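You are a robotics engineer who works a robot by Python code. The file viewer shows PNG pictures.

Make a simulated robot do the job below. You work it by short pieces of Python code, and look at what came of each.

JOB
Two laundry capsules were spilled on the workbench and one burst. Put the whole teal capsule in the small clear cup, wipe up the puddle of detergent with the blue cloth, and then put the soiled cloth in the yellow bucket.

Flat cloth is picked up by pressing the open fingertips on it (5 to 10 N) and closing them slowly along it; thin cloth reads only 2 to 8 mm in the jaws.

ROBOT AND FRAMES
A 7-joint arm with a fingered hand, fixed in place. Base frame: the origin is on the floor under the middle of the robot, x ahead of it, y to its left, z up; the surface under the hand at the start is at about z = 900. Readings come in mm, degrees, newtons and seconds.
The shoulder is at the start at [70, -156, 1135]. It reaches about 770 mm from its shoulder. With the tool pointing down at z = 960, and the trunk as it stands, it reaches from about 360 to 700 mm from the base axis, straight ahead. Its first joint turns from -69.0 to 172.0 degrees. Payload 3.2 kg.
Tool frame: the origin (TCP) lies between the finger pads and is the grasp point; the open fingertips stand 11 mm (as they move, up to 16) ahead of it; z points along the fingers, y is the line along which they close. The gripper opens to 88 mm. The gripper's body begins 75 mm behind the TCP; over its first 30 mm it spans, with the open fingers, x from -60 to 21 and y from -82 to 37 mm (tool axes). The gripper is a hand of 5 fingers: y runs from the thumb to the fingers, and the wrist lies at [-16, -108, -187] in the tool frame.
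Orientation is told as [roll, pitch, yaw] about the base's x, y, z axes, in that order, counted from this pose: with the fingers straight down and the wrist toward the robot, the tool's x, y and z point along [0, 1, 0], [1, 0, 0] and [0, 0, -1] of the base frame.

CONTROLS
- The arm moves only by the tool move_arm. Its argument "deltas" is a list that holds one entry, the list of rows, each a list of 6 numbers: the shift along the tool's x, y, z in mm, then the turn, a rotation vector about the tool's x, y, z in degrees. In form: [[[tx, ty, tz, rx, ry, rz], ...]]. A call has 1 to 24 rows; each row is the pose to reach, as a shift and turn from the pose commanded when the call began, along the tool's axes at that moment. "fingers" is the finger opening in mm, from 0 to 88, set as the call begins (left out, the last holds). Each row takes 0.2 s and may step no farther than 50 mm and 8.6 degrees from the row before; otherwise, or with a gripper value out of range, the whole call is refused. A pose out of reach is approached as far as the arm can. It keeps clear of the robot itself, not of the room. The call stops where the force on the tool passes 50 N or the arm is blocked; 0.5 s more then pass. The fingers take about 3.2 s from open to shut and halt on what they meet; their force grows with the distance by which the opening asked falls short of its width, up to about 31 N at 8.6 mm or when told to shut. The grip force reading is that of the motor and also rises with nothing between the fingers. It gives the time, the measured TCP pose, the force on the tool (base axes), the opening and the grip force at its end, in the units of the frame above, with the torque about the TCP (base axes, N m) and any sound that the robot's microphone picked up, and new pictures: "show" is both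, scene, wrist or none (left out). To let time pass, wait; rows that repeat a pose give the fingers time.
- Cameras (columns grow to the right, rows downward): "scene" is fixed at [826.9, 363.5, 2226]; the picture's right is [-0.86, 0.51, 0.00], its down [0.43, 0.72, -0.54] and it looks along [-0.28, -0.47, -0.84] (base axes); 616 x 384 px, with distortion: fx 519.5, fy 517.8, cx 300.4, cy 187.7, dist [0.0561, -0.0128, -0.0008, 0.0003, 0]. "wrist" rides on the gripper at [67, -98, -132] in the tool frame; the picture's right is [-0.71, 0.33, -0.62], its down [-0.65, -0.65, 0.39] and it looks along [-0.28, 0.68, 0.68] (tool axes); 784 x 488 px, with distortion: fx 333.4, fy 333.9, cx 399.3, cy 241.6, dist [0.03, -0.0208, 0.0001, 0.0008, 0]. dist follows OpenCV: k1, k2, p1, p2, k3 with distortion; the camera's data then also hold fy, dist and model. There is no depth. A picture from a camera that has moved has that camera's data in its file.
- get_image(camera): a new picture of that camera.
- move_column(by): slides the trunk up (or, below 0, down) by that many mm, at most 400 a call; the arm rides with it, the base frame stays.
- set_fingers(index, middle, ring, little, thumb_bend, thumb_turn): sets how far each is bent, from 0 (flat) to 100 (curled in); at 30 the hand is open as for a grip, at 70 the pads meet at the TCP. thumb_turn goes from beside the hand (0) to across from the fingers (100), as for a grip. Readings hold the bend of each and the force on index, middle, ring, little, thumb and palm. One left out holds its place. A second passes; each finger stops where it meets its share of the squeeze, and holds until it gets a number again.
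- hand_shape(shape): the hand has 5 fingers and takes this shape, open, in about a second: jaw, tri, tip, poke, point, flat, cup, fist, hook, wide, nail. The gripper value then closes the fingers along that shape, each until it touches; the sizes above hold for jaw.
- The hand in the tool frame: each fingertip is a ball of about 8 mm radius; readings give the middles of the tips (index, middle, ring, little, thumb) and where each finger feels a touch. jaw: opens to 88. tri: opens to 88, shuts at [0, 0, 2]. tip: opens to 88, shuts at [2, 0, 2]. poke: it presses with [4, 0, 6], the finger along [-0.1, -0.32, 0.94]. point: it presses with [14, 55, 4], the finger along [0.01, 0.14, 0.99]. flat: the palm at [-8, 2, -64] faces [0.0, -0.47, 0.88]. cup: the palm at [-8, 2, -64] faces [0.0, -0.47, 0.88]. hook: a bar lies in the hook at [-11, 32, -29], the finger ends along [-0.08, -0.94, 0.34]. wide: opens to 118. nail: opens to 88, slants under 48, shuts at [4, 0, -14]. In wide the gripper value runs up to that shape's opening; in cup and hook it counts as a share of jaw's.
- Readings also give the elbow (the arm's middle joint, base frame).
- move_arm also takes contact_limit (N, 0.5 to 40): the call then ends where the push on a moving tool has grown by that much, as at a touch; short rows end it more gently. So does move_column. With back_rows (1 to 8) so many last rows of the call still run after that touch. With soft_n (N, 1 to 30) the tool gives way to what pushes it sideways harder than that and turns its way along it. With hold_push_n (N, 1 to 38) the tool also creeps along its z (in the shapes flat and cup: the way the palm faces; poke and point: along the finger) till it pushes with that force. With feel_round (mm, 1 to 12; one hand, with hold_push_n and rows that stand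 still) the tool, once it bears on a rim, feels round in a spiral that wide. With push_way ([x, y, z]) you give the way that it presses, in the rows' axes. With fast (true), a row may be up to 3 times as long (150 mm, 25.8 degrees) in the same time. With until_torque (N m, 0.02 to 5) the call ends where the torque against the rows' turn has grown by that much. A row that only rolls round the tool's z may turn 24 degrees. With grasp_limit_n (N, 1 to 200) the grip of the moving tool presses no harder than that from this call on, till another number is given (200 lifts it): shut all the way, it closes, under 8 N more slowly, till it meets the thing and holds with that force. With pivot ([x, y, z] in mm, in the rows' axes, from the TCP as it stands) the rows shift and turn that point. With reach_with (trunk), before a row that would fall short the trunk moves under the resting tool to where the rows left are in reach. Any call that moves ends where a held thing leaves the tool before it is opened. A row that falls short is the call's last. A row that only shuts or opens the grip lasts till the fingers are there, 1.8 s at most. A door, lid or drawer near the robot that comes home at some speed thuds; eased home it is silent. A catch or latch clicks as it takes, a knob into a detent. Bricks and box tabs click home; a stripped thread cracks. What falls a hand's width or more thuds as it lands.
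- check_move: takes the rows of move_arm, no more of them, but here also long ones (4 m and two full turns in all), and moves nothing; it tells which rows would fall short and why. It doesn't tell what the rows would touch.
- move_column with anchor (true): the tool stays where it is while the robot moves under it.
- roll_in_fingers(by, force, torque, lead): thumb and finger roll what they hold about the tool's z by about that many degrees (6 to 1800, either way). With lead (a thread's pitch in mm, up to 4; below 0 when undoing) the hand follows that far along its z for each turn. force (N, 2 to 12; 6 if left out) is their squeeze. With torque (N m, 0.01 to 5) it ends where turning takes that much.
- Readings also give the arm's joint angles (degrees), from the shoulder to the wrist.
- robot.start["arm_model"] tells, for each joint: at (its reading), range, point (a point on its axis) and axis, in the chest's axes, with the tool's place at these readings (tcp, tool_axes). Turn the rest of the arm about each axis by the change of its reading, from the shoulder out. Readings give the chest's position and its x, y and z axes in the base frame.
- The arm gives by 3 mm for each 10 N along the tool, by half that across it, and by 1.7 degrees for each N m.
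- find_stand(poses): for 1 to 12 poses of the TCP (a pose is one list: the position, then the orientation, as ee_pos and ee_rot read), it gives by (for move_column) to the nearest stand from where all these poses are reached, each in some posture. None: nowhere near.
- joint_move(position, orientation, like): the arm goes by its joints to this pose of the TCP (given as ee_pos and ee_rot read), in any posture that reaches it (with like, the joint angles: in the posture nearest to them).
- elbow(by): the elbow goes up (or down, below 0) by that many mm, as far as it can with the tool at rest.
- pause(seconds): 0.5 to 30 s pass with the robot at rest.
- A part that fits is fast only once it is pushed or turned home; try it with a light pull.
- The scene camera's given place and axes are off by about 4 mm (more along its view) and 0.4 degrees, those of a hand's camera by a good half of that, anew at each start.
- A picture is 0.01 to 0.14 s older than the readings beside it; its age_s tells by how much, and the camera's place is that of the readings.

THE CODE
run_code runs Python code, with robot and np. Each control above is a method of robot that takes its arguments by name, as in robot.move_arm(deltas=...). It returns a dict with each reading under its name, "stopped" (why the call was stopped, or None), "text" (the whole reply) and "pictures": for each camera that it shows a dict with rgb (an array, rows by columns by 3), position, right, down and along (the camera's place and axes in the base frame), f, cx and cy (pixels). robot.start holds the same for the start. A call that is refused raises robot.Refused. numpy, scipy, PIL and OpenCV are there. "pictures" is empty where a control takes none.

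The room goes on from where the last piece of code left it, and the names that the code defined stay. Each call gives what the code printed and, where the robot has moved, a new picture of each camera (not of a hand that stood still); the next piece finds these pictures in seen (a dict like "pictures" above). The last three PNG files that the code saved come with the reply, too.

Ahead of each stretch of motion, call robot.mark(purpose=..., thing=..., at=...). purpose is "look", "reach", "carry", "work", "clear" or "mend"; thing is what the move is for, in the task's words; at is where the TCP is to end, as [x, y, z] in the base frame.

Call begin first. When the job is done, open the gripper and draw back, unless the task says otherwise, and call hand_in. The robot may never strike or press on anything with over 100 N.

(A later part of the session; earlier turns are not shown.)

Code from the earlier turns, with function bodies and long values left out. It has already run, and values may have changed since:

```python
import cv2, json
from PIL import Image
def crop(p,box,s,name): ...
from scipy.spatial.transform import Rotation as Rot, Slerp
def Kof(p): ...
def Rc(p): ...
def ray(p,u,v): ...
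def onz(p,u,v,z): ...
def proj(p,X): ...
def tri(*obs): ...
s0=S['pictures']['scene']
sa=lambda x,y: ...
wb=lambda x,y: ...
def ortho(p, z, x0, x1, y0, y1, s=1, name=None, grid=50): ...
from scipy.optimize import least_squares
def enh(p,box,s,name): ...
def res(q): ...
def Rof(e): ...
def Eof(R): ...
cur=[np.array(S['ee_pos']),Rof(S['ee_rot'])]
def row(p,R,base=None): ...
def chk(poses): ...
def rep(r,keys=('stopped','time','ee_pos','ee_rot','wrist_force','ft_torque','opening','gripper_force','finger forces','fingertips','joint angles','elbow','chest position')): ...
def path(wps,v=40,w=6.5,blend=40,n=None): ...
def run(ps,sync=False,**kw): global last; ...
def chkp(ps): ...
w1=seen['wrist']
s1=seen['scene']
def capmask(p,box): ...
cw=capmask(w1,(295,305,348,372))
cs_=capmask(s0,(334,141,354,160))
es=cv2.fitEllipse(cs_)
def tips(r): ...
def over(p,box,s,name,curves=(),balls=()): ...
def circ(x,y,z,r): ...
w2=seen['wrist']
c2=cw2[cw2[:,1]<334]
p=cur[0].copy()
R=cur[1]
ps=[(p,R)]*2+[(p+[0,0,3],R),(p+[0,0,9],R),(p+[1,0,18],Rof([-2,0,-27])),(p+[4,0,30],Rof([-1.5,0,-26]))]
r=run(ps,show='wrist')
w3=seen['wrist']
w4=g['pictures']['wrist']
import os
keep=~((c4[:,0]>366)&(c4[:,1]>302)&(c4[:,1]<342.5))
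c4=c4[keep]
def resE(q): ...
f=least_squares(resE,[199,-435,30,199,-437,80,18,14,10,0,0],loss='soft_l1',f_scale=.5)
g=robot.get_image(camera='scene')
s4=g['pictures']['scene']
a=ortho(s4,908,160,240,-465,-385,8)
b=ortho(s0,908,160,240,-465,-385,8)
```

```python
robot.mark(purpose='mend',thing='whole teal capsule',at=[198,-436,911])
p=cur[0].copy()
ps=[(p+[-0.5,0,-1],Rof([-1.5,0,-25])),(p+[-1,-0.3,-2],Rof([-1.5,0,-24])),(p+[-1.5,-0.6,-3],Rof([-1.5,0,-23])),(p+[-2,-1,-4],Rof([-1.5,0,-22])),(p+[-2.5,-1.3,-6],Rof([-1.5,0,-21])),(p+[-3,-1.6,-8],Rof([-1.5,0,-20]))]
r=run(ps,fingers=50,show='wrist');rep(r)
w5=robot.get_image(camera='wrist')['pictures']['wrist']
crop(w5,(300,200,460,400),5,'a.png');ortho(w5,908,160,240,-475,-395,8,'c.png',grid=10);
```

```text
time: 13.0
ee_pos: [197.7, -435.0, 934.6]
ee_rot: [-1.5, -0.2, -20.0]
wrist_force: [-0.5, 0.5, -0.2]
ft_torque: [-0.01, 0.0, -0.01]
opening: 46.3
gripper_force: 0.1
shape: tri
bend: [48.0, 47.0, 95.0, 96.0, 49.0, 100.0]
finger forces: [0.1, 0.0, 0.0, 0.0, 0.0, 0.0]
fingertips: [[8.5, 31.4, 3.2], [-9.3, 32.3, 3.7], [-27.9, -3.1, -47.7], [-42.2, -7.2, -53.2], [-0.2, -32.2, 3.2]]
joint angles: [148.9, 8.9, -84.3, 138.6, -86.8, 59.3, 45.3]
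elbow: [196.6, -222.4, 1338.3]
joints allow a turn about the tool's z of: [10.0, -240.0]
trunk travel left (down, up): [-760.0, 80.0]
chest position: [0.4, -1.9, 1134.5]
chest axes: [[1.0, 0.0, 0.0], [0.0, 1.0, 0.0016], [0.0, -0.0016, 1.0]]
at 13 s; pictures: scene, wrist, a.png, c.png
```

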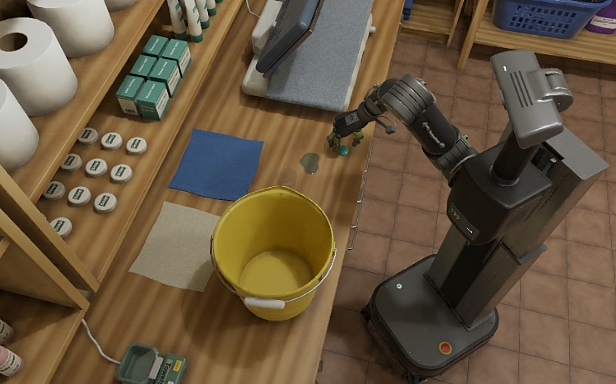

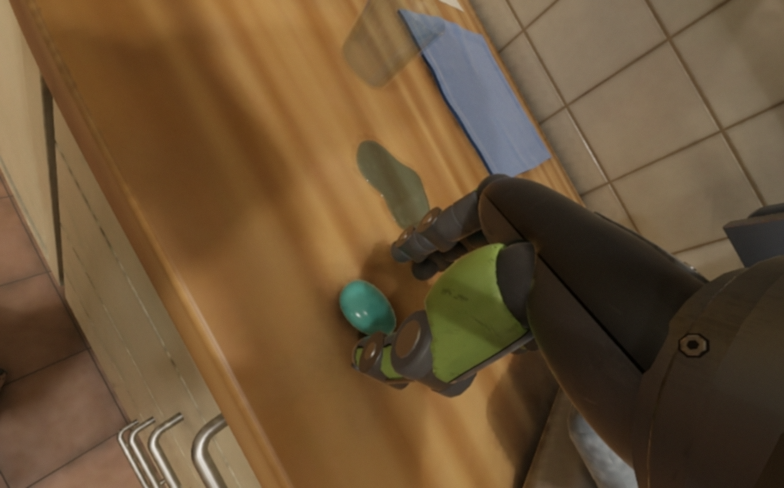

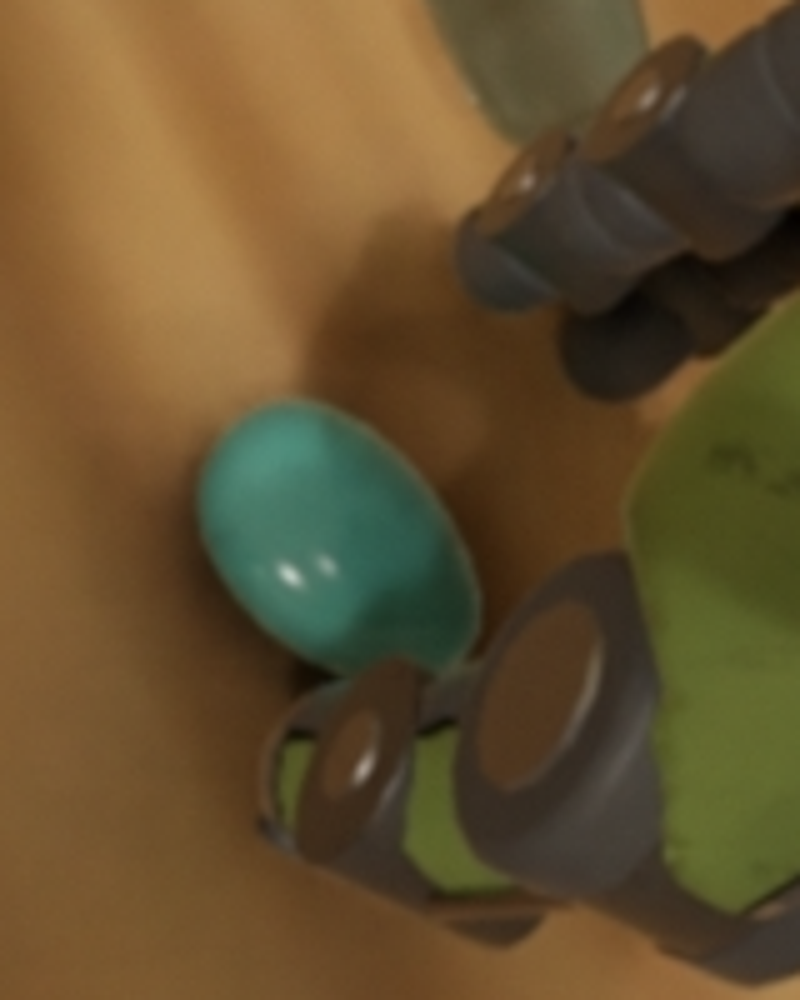

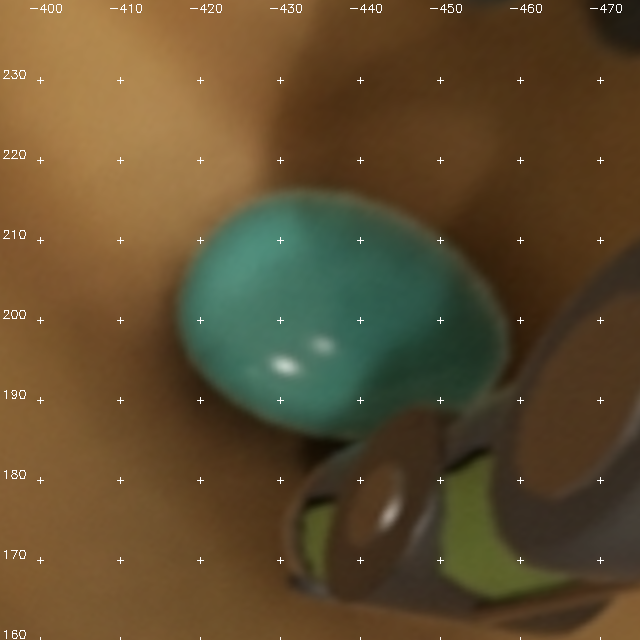

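```python
s5=robot.get_image(camera='scene')['pictures']['scene']
a=ortho(s5,908,160,240,-465,-385,8);b=ortho(s0,908,160,240,-465,-385,8)
Image.fromarray(np.hstack([a,b])).save('c.png')
c5=capmask(w5,(330,272,402,346));c5=c5[c5[:,1]<330.5]
cs5=capmask(s5,(334,141,354,160));print(cv2.fitEllipse(cs5),es)
def fitgen(views):
    def res(q):
        M=Rot.from_rotvec(q[5:8]).as_matrix()@np.diag(q[2:5]); h=np.linalg.norm(M[2]);A=np.linalg.inv(M);out=[]
        for i,(p,pts,wt) in enumerate(views):
            C=np.array([q[0],q[1],900+h])
            if i>0: C[:2]+=q[6+2*i:8+2*i]
            for u,v in pts:
                o,d=ray(p,u,v);o=A@(o-C);d=A@d;d/=np.linalg.norm(d);out.append((np.linalg.norm(np.cross(o,d))-1)*wt)
        out+=list(0.7*(q[-2:]-[-2.4,9.0]))
        return out
    f=least_squares(res,[199,-436,19,15,9,0,0,.8]+[0,0]*(len(views)-2)+[-2,9])
    print(f.x[:5],Rot.from_rotvec(f.x[5:8]).as_euler('xyz',degrees=True),f.x[8:],np.std(f.fun))
fitgen([(w1,cw[::20],15),(w2,c2[::20],15),(s0,cs_[::6],8)])
fitgen([(w5,c5[::20],15),(w4,c4[::20],15),(s5,cs5[::6],8)])
w6=robot.get_image(camera='wrist')['pictures']['wrist']
c6=capmask(w6,(330,272,402,346));c6=c6[c6[:,1]<330.5];print(cv2.fitEllipse(c5),cv2.fitEllipse(c6))
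```

```text
((343.09375, 150.351806640625), (9.76402759552002, 10.556506156921387), 8.942269325256348) ((343.4862976074219, 149.77867126464844), (8.830310821533203, 9.67269229888916), 94.08778381347656)
[ 199.4 -435.8   19.1   15.5    7.1] [ -3.1 -10.7  47.3] [-1.9 -2.8 -2.7 10.3] 0.4059383851269473
[ 201.  -436.4   18.3   15.4    5.4] [ 4.1 15.4 52.3] [-1.6 -1.4 -2.4 11.6] 0.5162681671263409
((366.1048278808594, 308.0355224609375), (42.451236724853516, 63.113399505615234), 135.03985595703125) ((366.0657958984375, 307.9868469238281), (42.30354690551758, 62.99514389038086), 134.92311096191406)
at 13 s; pictures: c.png
```

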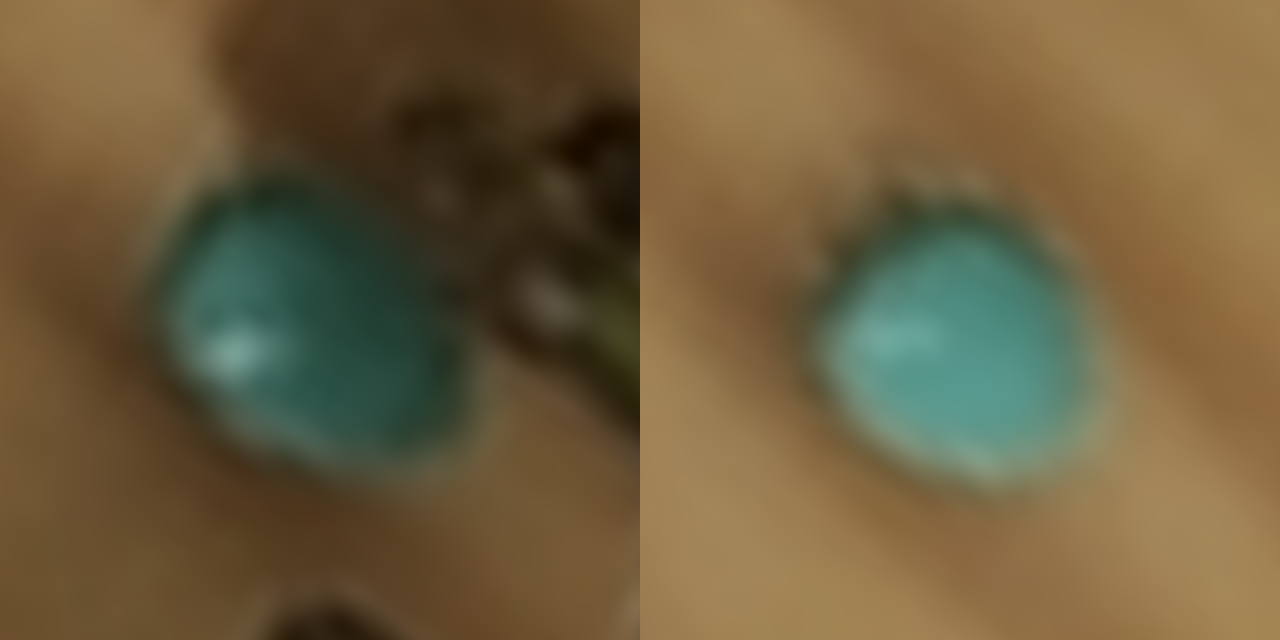

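```python
off=cur[0]-np.array(last['ee_pos']);print(off)
R=Rof([-1.5,3,-20])
xy=np.array([200.0,-435.2])+off[:2]
ps=[(np.r_[xy,z],R) for z in (930,925,920,916,913,911,909.5,908.5,907.5)]
r=run(ps,contact_limit=1.5);rep(r)
r=run([(cur[0]+[0,0,0.6],cur[1])]*6,fingers=0,grasp_limit_n=2,show='wrist');rep(r)
crop(r['pictures']['wrist'],(300,200,460,400),5,'a.png')
```

```text
[ 2.  -2.6  0.2]
time: 14.8
ee_pos: [201.3, -435.9, 913.8]
ee_rot: [-1.6, 2.8, -20.2]
wrist_force: [0.1, -0.3, 0.2]
ft_torque: [-0.02, 0.01, -0.04]
opening: 48.1
gripper_force: 0.1
shape: tri
bend: [48.0, 47.0, 95.0, 96.0, 48.0, 100.0]
finger forces: [0.0, 0.0, 0.0, 0.1, 0.0, 0.0]
fingertips: [[8.5, 31.4, 3.2], [-9.1, 32.2, 2.8], [-27.9, -3.1, -47.7], [-42.2, -7.2, -53.2], [-0.2, -34.6, 2.1]]
joint angles: [146.5, 11.2, -80.0, 137.1, -84.3, 56.1, 45.2]
elbow: [206.4, -230.3, 1328.8]
joints allow a turn about the tool's z of: [10.0, -270.0]
trunk travel left (down, up): [-760.0, 80.0]
chest position: [0.4, -2.0, 1134.5]
chest axes: [[1.0, 0.0, 0.0], [0.0, 1.0, 0.0017], [0.0, -0.0017, 1.0]]
stopped in row 7: the force on the tool changed by as much as was asked; the commanded pose now lies on the row's line, as far along as the tool got
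time: 17.4
ee_pos: [202.3, -436.8, 914.6]
ee_rot: [-1.5, 2.7, -20.2]
wrist_force: [0.8, 0.0, -0.1]
mean force: [0.08, 0.19, 0.5]
ft_torque: [-0.02, -0.03, -0.04]
opening: 23.9
gripper_force: 2.0
shape: tri
bend: [63.0, 62.0, 97.0, 98.0, 55.0, 100.0]
finger forces: [1.7, 1.2, 0.0, 0.0, 3.2, 0.1]
fingertips: [[9.8, 15.6, 1.5], [-8.9, 16.0, 3.3], [-27.3, -4.5, -49.2], [-41.9, -6.8, -54.7], [-0.5, -25.1, 1.9]]
touch: [[9.3, 11.7, 6.5], [-8.4, 10.9, 7.2], -, -, [-0.5, -19.1, 3.2]]
joint angles: [146.4, 11.1, -80.0, 136.9, -84.5, 56.1, 45.6]
elbow: [206.4, -230.3, 1328.8]
joints allow a turn about the tool's z of: [20.0, -270.0]
trunk travel left (down, up): [-760.0, 80.0]
chest position: [0.3, -1.9, 1134.5]
chest axes: [[1.0, 0.0, 0.0001], [0.0, 1.0, 0.0016], [-0.0001, -0.0016, 1.0]]
at 17 s; pictures: scene, wrist, a.png
```

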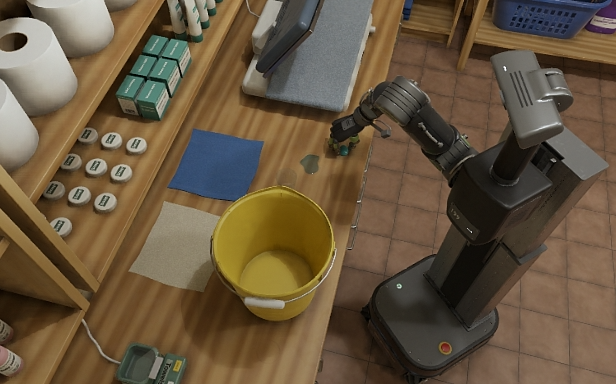

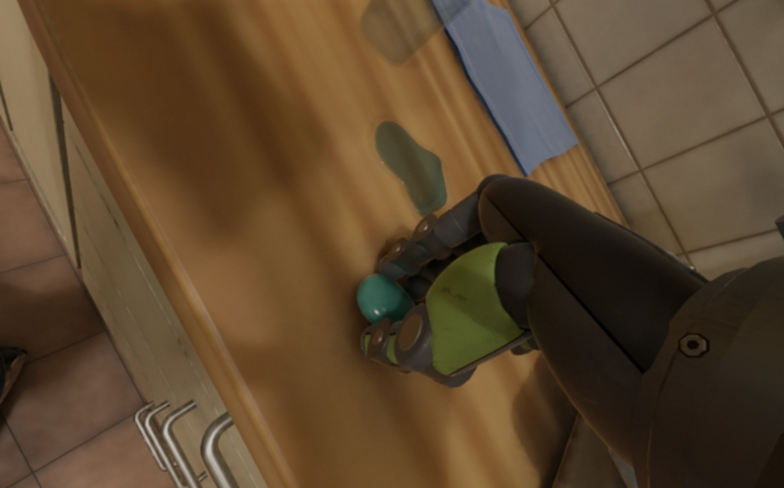

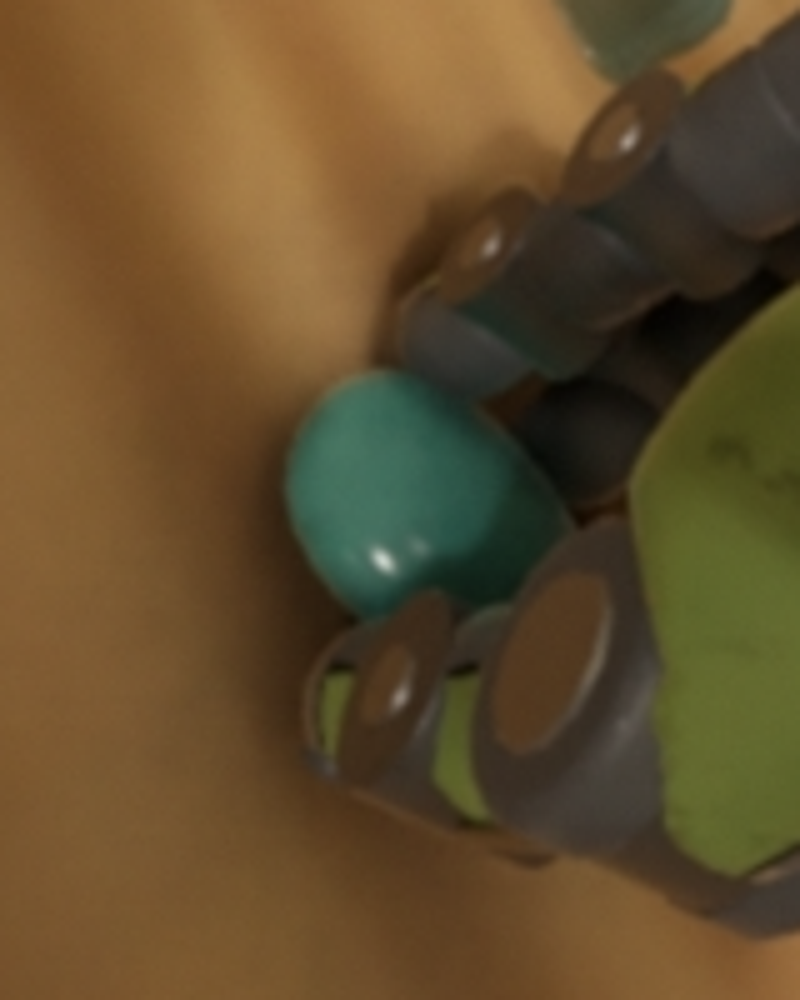

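```python
robot.mark(purpose='carry',thing='whole teal capsule',at=[430,-404,975])
p=cur[0].copy();R=cur[1]
r=run([(p+[0,0,z],R) for z in (2,5,10,16)],show='wrist');rep(r)
crop(r['pictures']['wrist'],(300,200,460,400),5,'a.png')
```

```text
time: 18.7
ee_pos: [201.3, -435.5, 930.0]
ee_rot: [-1.6, 3.0, -20.2]
wrist_force: [-0.1, -0.5, 0.5]
ft_torque: [0.01, 0.0, -0.01]
opening: 15.4
gripper_force: 0.1
shape: tri
bend: [66.0, 65.0, 96.0, 97.0, 61.0, 100.0]
finger forces: [0.1, 0.1, 0.0, 0.1, 0.0, 0.0]
fingertips: [[8.3, 12.8, 1.6], [-8.4, 13.4, 2.5], [-28.0, -4.3, -48.1], [-42.6, -6.9, -52.8], [0.1, -18.3, 2.5]]
joint angles: [146.6, 7.8, -82.0, 137.4, -87.6, 57.5, 49.0]
elbow: [206.4, -218.4, 1335.6]
joints allow a turn about the tool's z of: [10.0, -240.0]
trunk travel left (down, up): [-760.0, 80.0]
chest position: [0.3, -2.0, 1134.5]
chest axes: [[1.0, 0.0, 0.0001], [0.0, 1.0, 0.0017], [-0.0001, -0.0017, 1.0]]
stopped in row 4: the held thing left the tool; the commanded pose is now the measured one
at 19 s; pictures: scene, wrist, a.png
```

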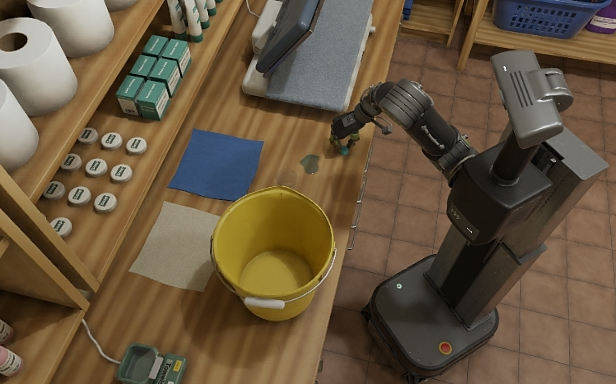

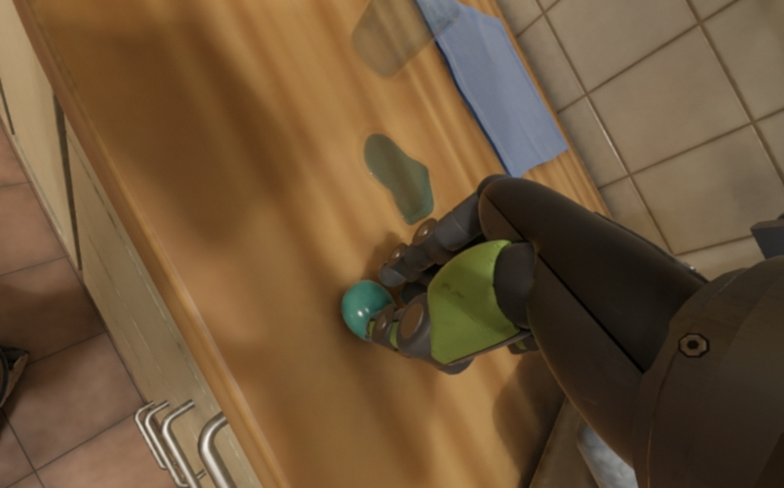

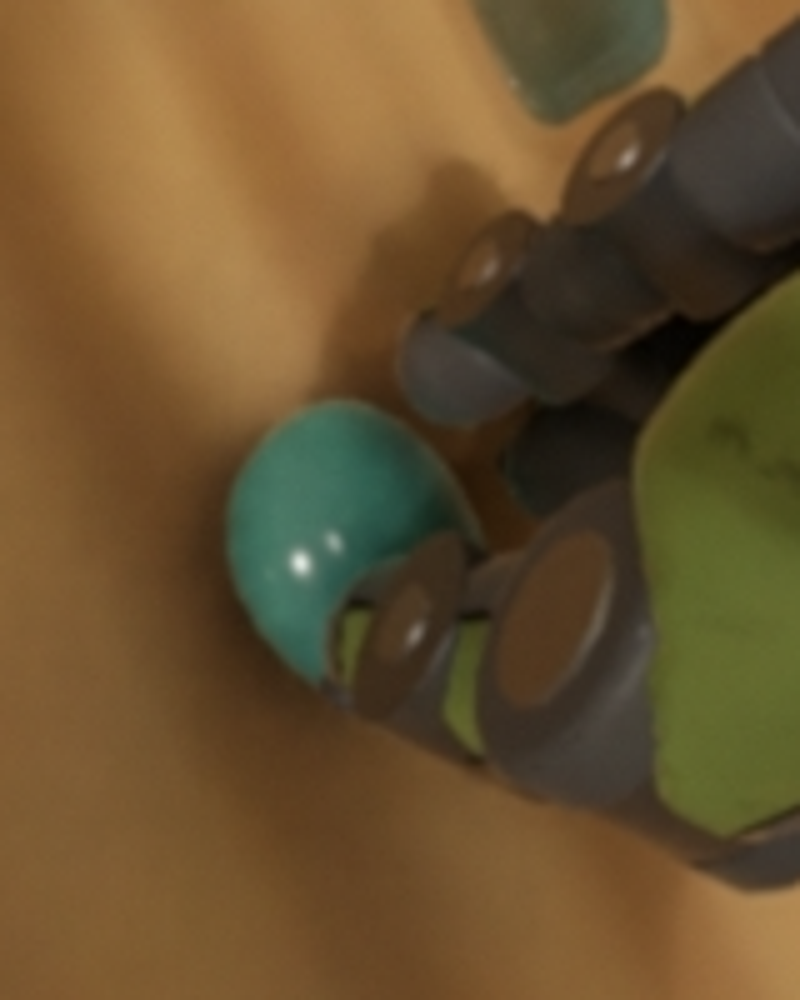

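```python
robot.mark(purpose='mend',thing='whole teal capsule',at=[199,-436,905])
p=cur[0].copy()
r=run([(p+[0,0,4],Rof([-0.8,1.5,-20])),(p+[0,0,8],Rof([0,0,-20]))],fingers=45)
r=robot.hand_shape(shape='nail');rep(r);last=r
w7=robot.get_image(camera='wrist')['pictures']['wrist']
crop(w7,(300,200,460,400),5,'a.png');ortho(w7,908,160,240,-475,-395,8,'c.png',grid=10);
```

```text
time: 20.7
ee_pos: [201.0, -434.3, 938.7]
ee_rot: [0.0, -0.1, -20.1]
wrist_force: [0.2, 0.0, -0.5]
ft_torque: [0.01, 0.04, 0.01]
opening: 85.9
gripper_force: 0.0
shape: nail
bend: [31.0, 91.0, 95.0, 96.0, 32.0, 98.0]
finger forces: [0.1, 0.1, 0.0, 0.1, 0.0, 0.0]
fingertips: [[1.9, 48.8, -1.9], [-8.9, -2.0, -37.1], [-27.7, -4.1, -46.8], [-42.6, -6.9, -52.8], [0.2, -51.4, 1.4]]
joint angles: [148.4, 8.7, -84.3, 137.6, -88.4, 60.5, 48.2]
elbow: [201.0, -223.7, 1337.6]
trunk travel left (down, up): [-760.0, 80.0]
chest position: [0.3, -1.9, 1134.5]
chest axes: [[1.0, 0.0, 0.0001], [0.0, 1.0, 0.0016], [-0.0001, -0.0016, 1.0]]
at 21 s; pictures: scene, wrist, a.png, c.png
```

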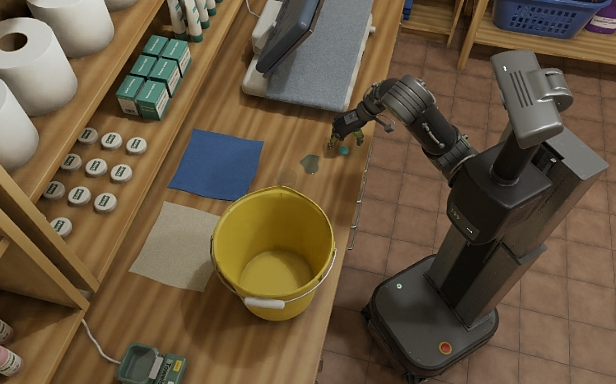

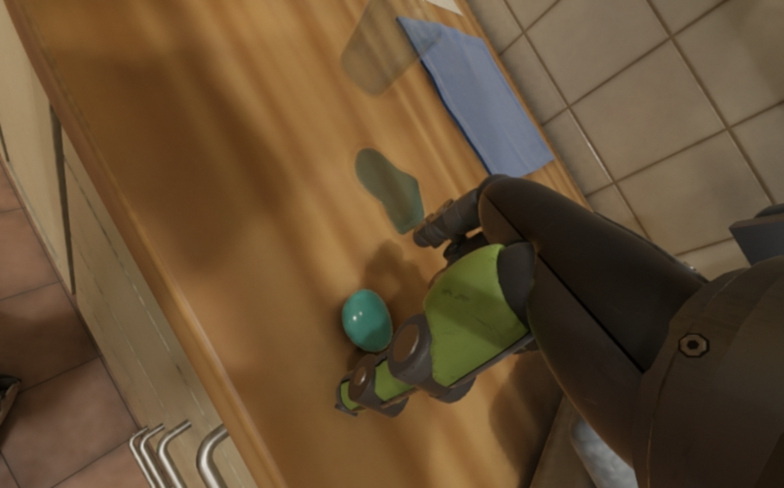

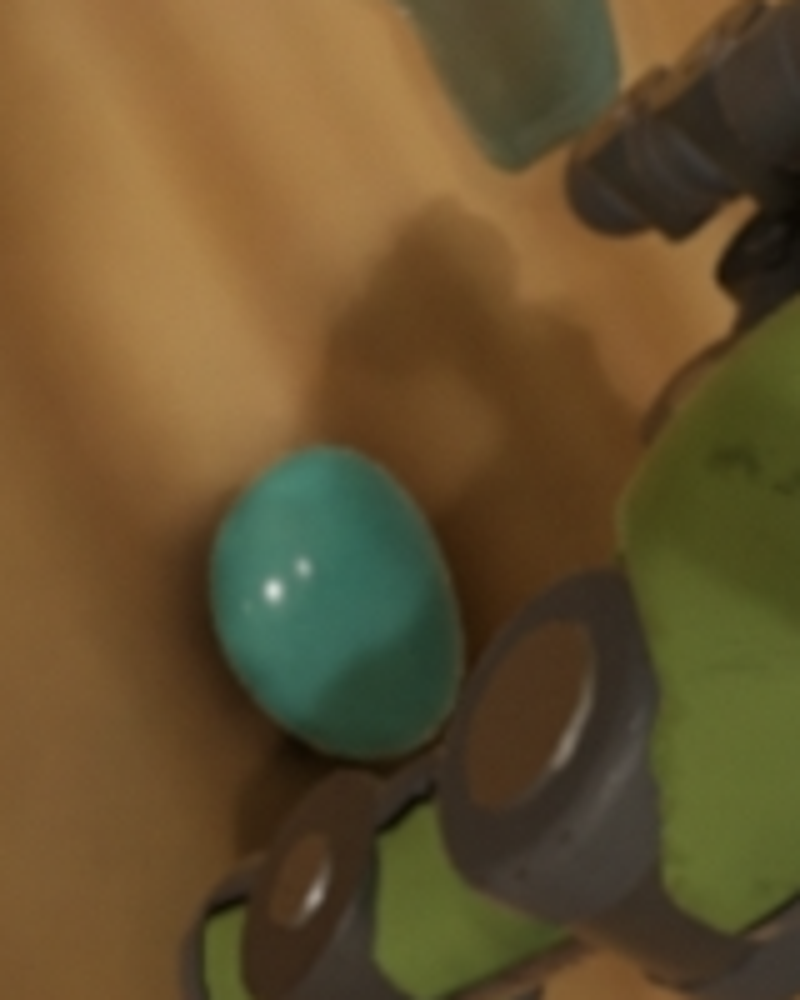

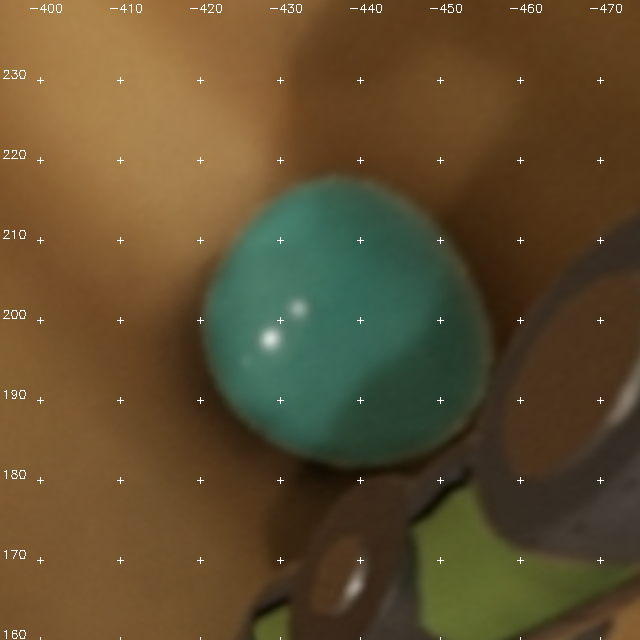

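```python
s7=seen['scene']
ims=[ortho(p,900,250,370,-520,-390,3) for p in (w1,w2,w5,w7)]
ims2=[ortho(p,900,250,370,-511,-381,3) for p in (s0,s1,s5,s7)]
Image.fromarray(np.vstack([np.hstack(ims),np.hstack(ims2)])).save('b.png')
crop(w7,(330,130,450,250),7,'a.png')
```

```text
at 21 s; pictures: b.png, a.png
```

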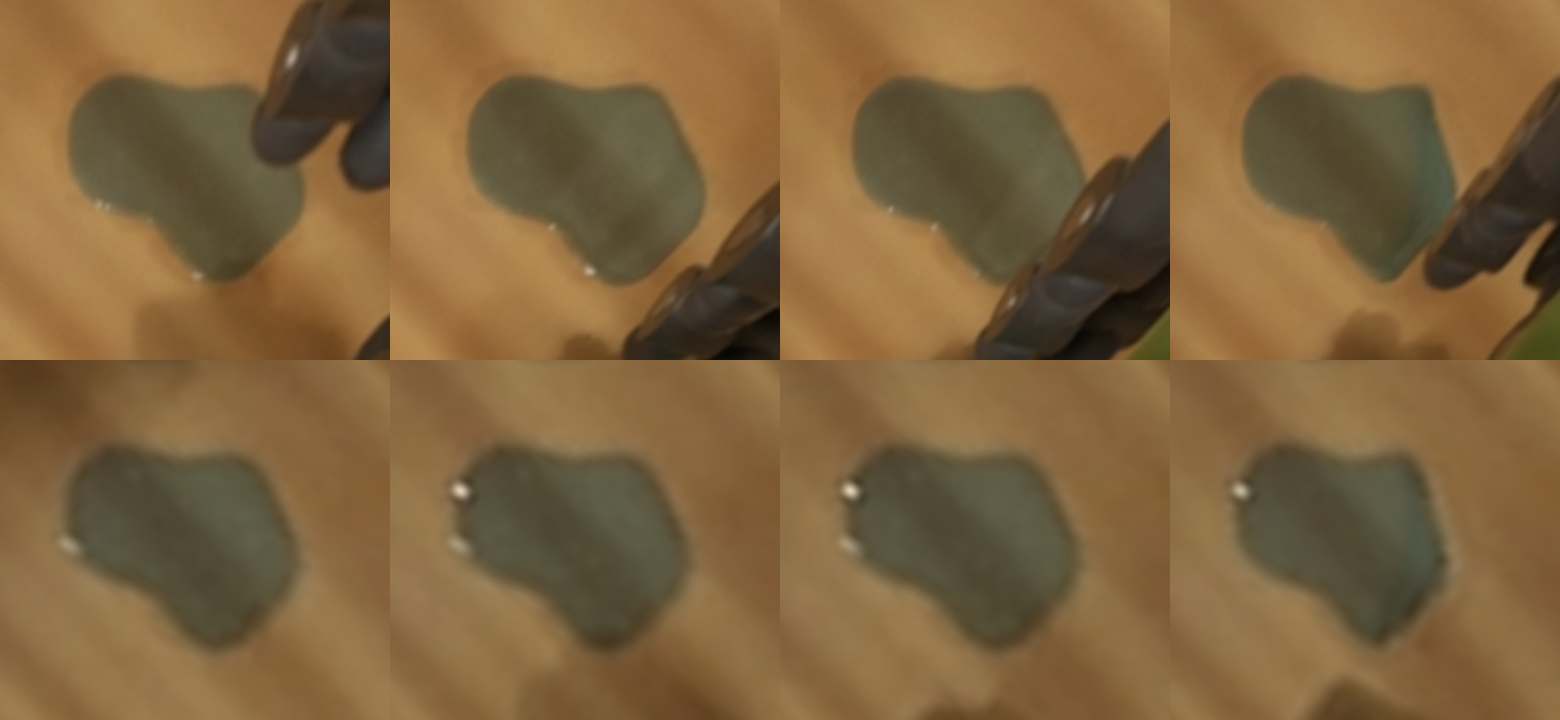

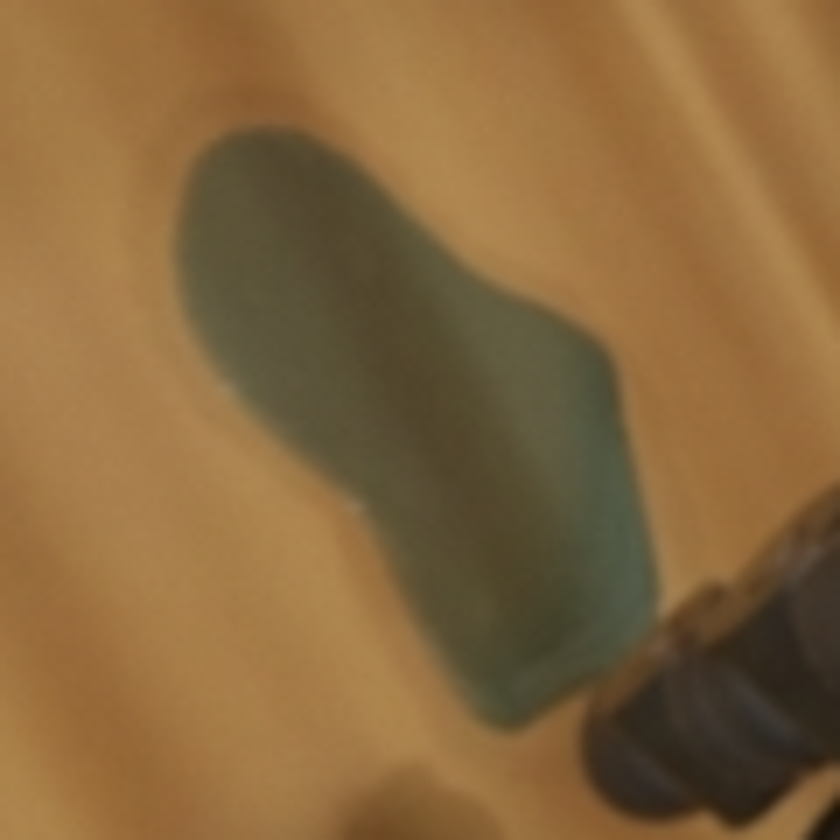

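```python
p=cur[0].copy();print(p)
ps=[(p+np.array([-1.6,-2.4,-12])*k,Rof([0,0,-20-5*k])) for k in np.linspace(0,1,9)[1:]]
r=run(ps,fingers=45,grasp_limit_n=4,show='wrist');rep(r)
w8=robot.get_image(camera='wrist')['pictures']['wrist']
print(tips(r)[[0,4]],tips(r)[[0,4]].mean(0))
over(w8,(300,200,460,400),5,'a.png',balls=tips(r)[[0,4]]);ortho(w8,908,160,240,-475,-395,8,'c.png',grid=10);
```

```text
[ 201.3 -435.5  938. ]
time: 22.8
ee_pos: [198.3, -438.7, 926.5]
ee_rot: [0.1, 0.2, -25.1]
wrist_force: [0.1, 0.4, -0.7]
ft_torque: [0.01, 0.01, 0.04]
opening: 42.7
gripper_force: 0.0
shape: nail
bend: [63.0, 94.0, 96.0, 97.0, 43.0, 99.0]
finger forces: [0.0, 0.1, 0.1, 0.0, 0.1, 0.1]
fingertips: [[3.3, 30.3, -13.3], [-10.2, -0.3, -42.2], [-28.0, -4.2, -47.7], [-41.2, -7.0, -54.3], [1.5, -30.3, -13.1]]
joint angles: [148.0, 10.1, -82.7, 138.6, -83.4, 57.5, 48.1]
elbow: [200.4, -223.5, 1334.9]
joints allow a turn about the tool's z of: [10.0, -270.0]
trunk travel left (down, up): [-760.0, 80.0]
chest position: [0.4, -2.0, 1134.5]
chest axes: [[1.0, 0.0, 0.0], [0.0, 1.0, 0.0017], [0.0, -0.0017, 1.0]]
[[ 227.2 -448.6  939.7]
 [ 171.5 -424.5  939.7]] [ 199.4 -436.6  939.7]
at 23 s; pictures: scene, wrist, a.png, c.png
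```

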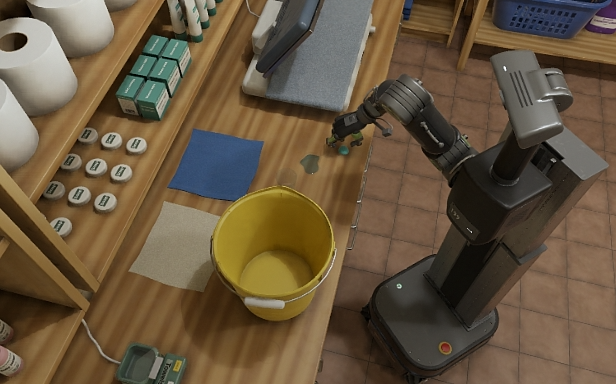

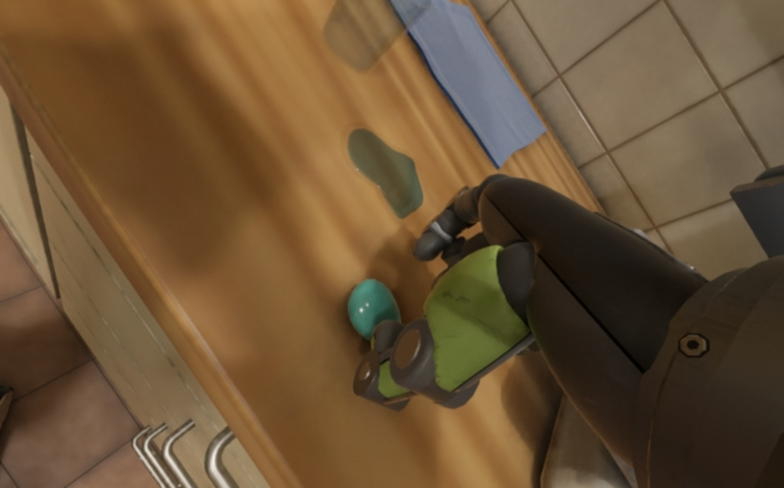

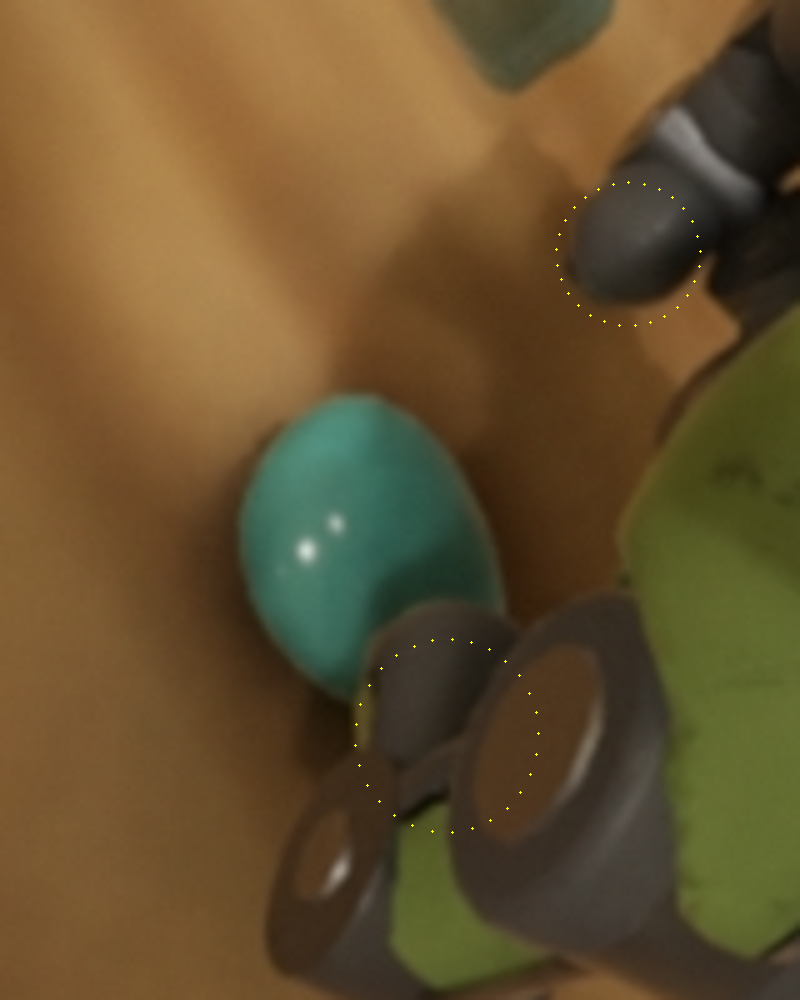

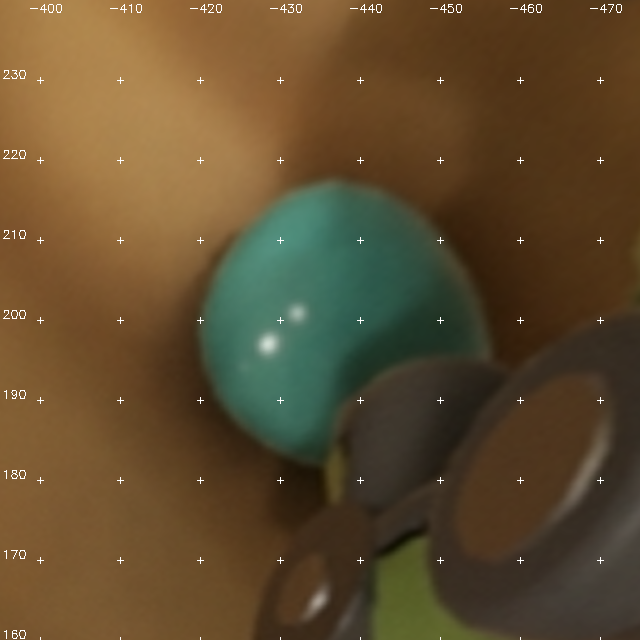

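```python
R=cur[1];print(cur[0])
xy=np.array([198.2,-438.9])
ps=[(np.r_[xy,z],R) for z in (921,916,911,906,902,899,897,895.5,894,892.5,891,889.5)]
r=run(ps,contact_limit=3,show='wrist');rep(r)
w9=r['pictures']['wrist']
print(tips(r)[[0,4]],tips(r)[[0,4]].mean(0))
over(w9,(300,200,460,400),5,'a.png',balls=tips(r)[[0,4]]);ortho(w9,908,160,240,-475,-395,8,'c.png',grid=10);
```

```text
[ 199.7 -437.9  926. ]
time: 25.5
ee_pos: [197.9, -439.9, 895.3]
ee_rot: [0.1, 0.1, -24.8]
wrist_force: [-0.2, 0.8, 1.0]
ft_torque: [0.02, -0.01, -0.01]
opening: 45.0
gripper_force: 0.1
shape: nail
bend: [64.0, 93.0, 95.0, 97.0, 41.0, 99.0]
finger forces: [0.0, 0.1, 0.1, 0.0, 0.3, 0.0]
fingertips: [[3.0, 29.8, -14.0], [-10.2, -0.7, -40.1], [-28.0, -4.2, -47.7], [-42.7, -6.8, -53.1], [2.1, -30.7, -13.0]]
touch: [-, -, -, -, [2.3, -31.0, -4.3]]
joint angles: [147.0, 17.1, -79.0, 137.1, -77.1, 56.1, 40.9]
elbow: [201.1, -251.7, 1325.7]
joints allow a turn about the tool's z of: [10.0, -280.0]
trunk travel left (down, up): [-760.0, 80.0]
chest position: [0.3, -2.0, 1134.5]
chest axes: [[1.0, 0.0, 0.0001], [0.0, 1.0, 0.0016], [-0.0001, -0.0016, 1.0]]
stopped in row 11: the force on the tool changed by as much as was asked; the commanded pose now lies on the row's line, as far along as the tool got
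[[ 226.2 -449.7  909.3]
 [ 170.9 -425.1  908.4]] [ 198.6 -437.4  908.8]
at 26 s; pictures: scene, wrist, a.png, c.png
```

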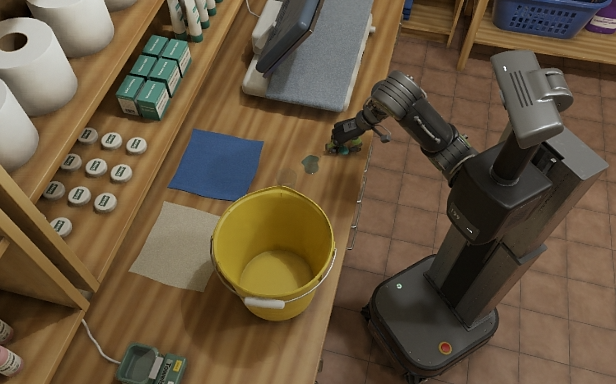

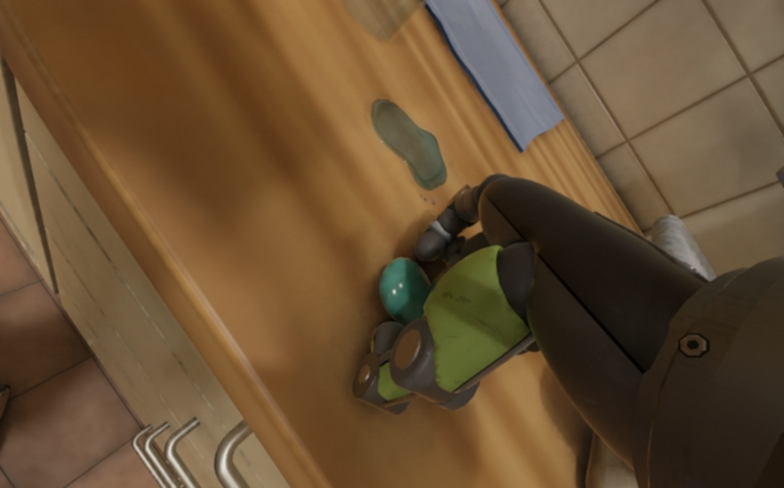

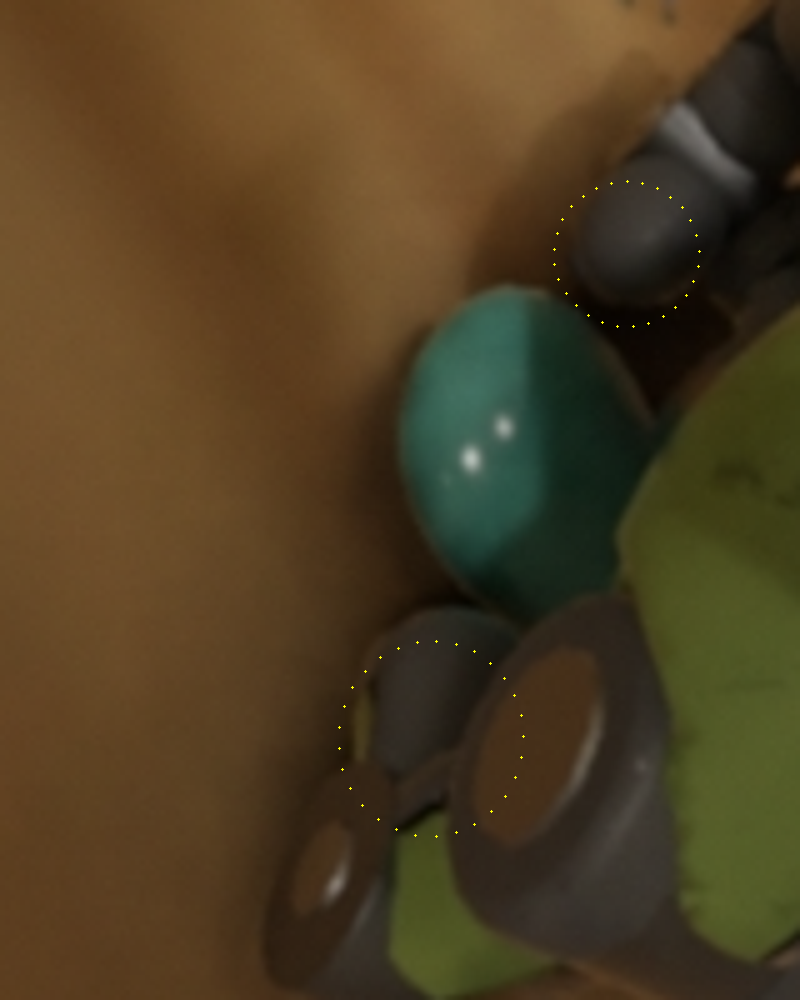

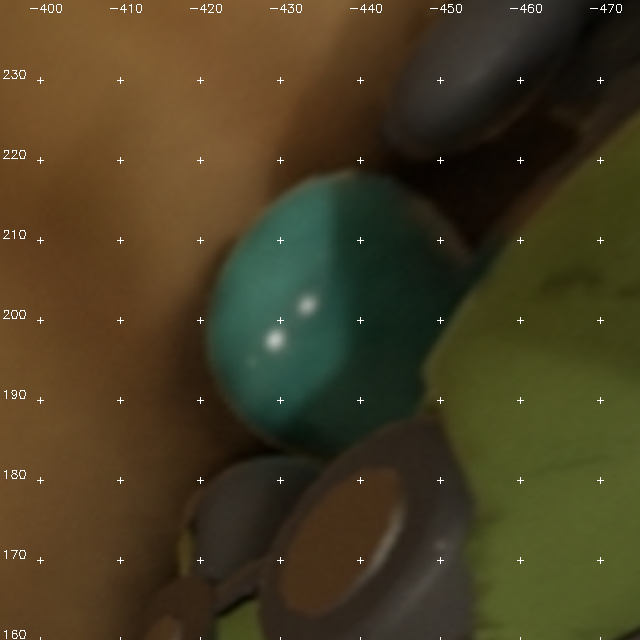

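```python
r=run([(cur[0],cur[1])]*6,fingers=0,grasp_limit_n=3,hold_push_n=3,sync=True,show='wrist');rep(r)
w10=r['pictures']['wrist']
print(tips(r)[[0,4]],tips(r)[[0,4]].mean(0))
over(w10,(300,200,460,400),5,'a.png',balls=tips(r)[[0,4]]);ortho(w10,900,240,370,-520,-390,5,'c.png',grid=20);
```

```text
time: 27.6
ee_pos: [197.7, -438.8, 894.4]
ee_rot: [0.2, 0.1, -24.8]
wrist_force: [-0.9, -0.5, 2.4]
mean force: [-0.34, 0.04, 2.24]
ft_torque: [-0.01, 0.03, 0.01]
opening: 29.4
gripper_force: 2.4
shape: nail
bend: [71.0, 97.0, 99.0, 99.0, 45.0, 100.0]
finger forces: [4.7, 0.0, 0.0, 0.0, 5.7, 0.0]
fingertips: [[4.3, 22.4, -13.8], [-10.4, -1.6, -45.1], [-28.3, -2.6, -52.0], [-42.0, -6.0, -56.8], [2.6, -23.9, -14.7]]
touch: [[3.8, 16.4, -13.2], -, -, -, [3.0, -20.5, -11.1]]
joint angles: [147.0, 17.3, -79.0, 137.3, -77.0, 56.2, 40.6]
elbow: [198.6, -255.0, 1322.8]
joints allow a turn about the tool's z of: [10.0, -280.0]
trunk travel left (down, up): [-760.0, 80.0]
chest position: [-1.5, -0.7, 1133.6]
chest axes: [[1.0, 0.0, 0.0003], [0.0, 1.0, 0.0014], [-0.0003, -0.0014, 1.0]]
[[ 219.8 -444.3  908.2]
 [ 177.1 -426.5  909.2]] [ 198.5 -435.4  908.7]
at 28 s; pictures: scene, wrist, a.png, c.png
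```

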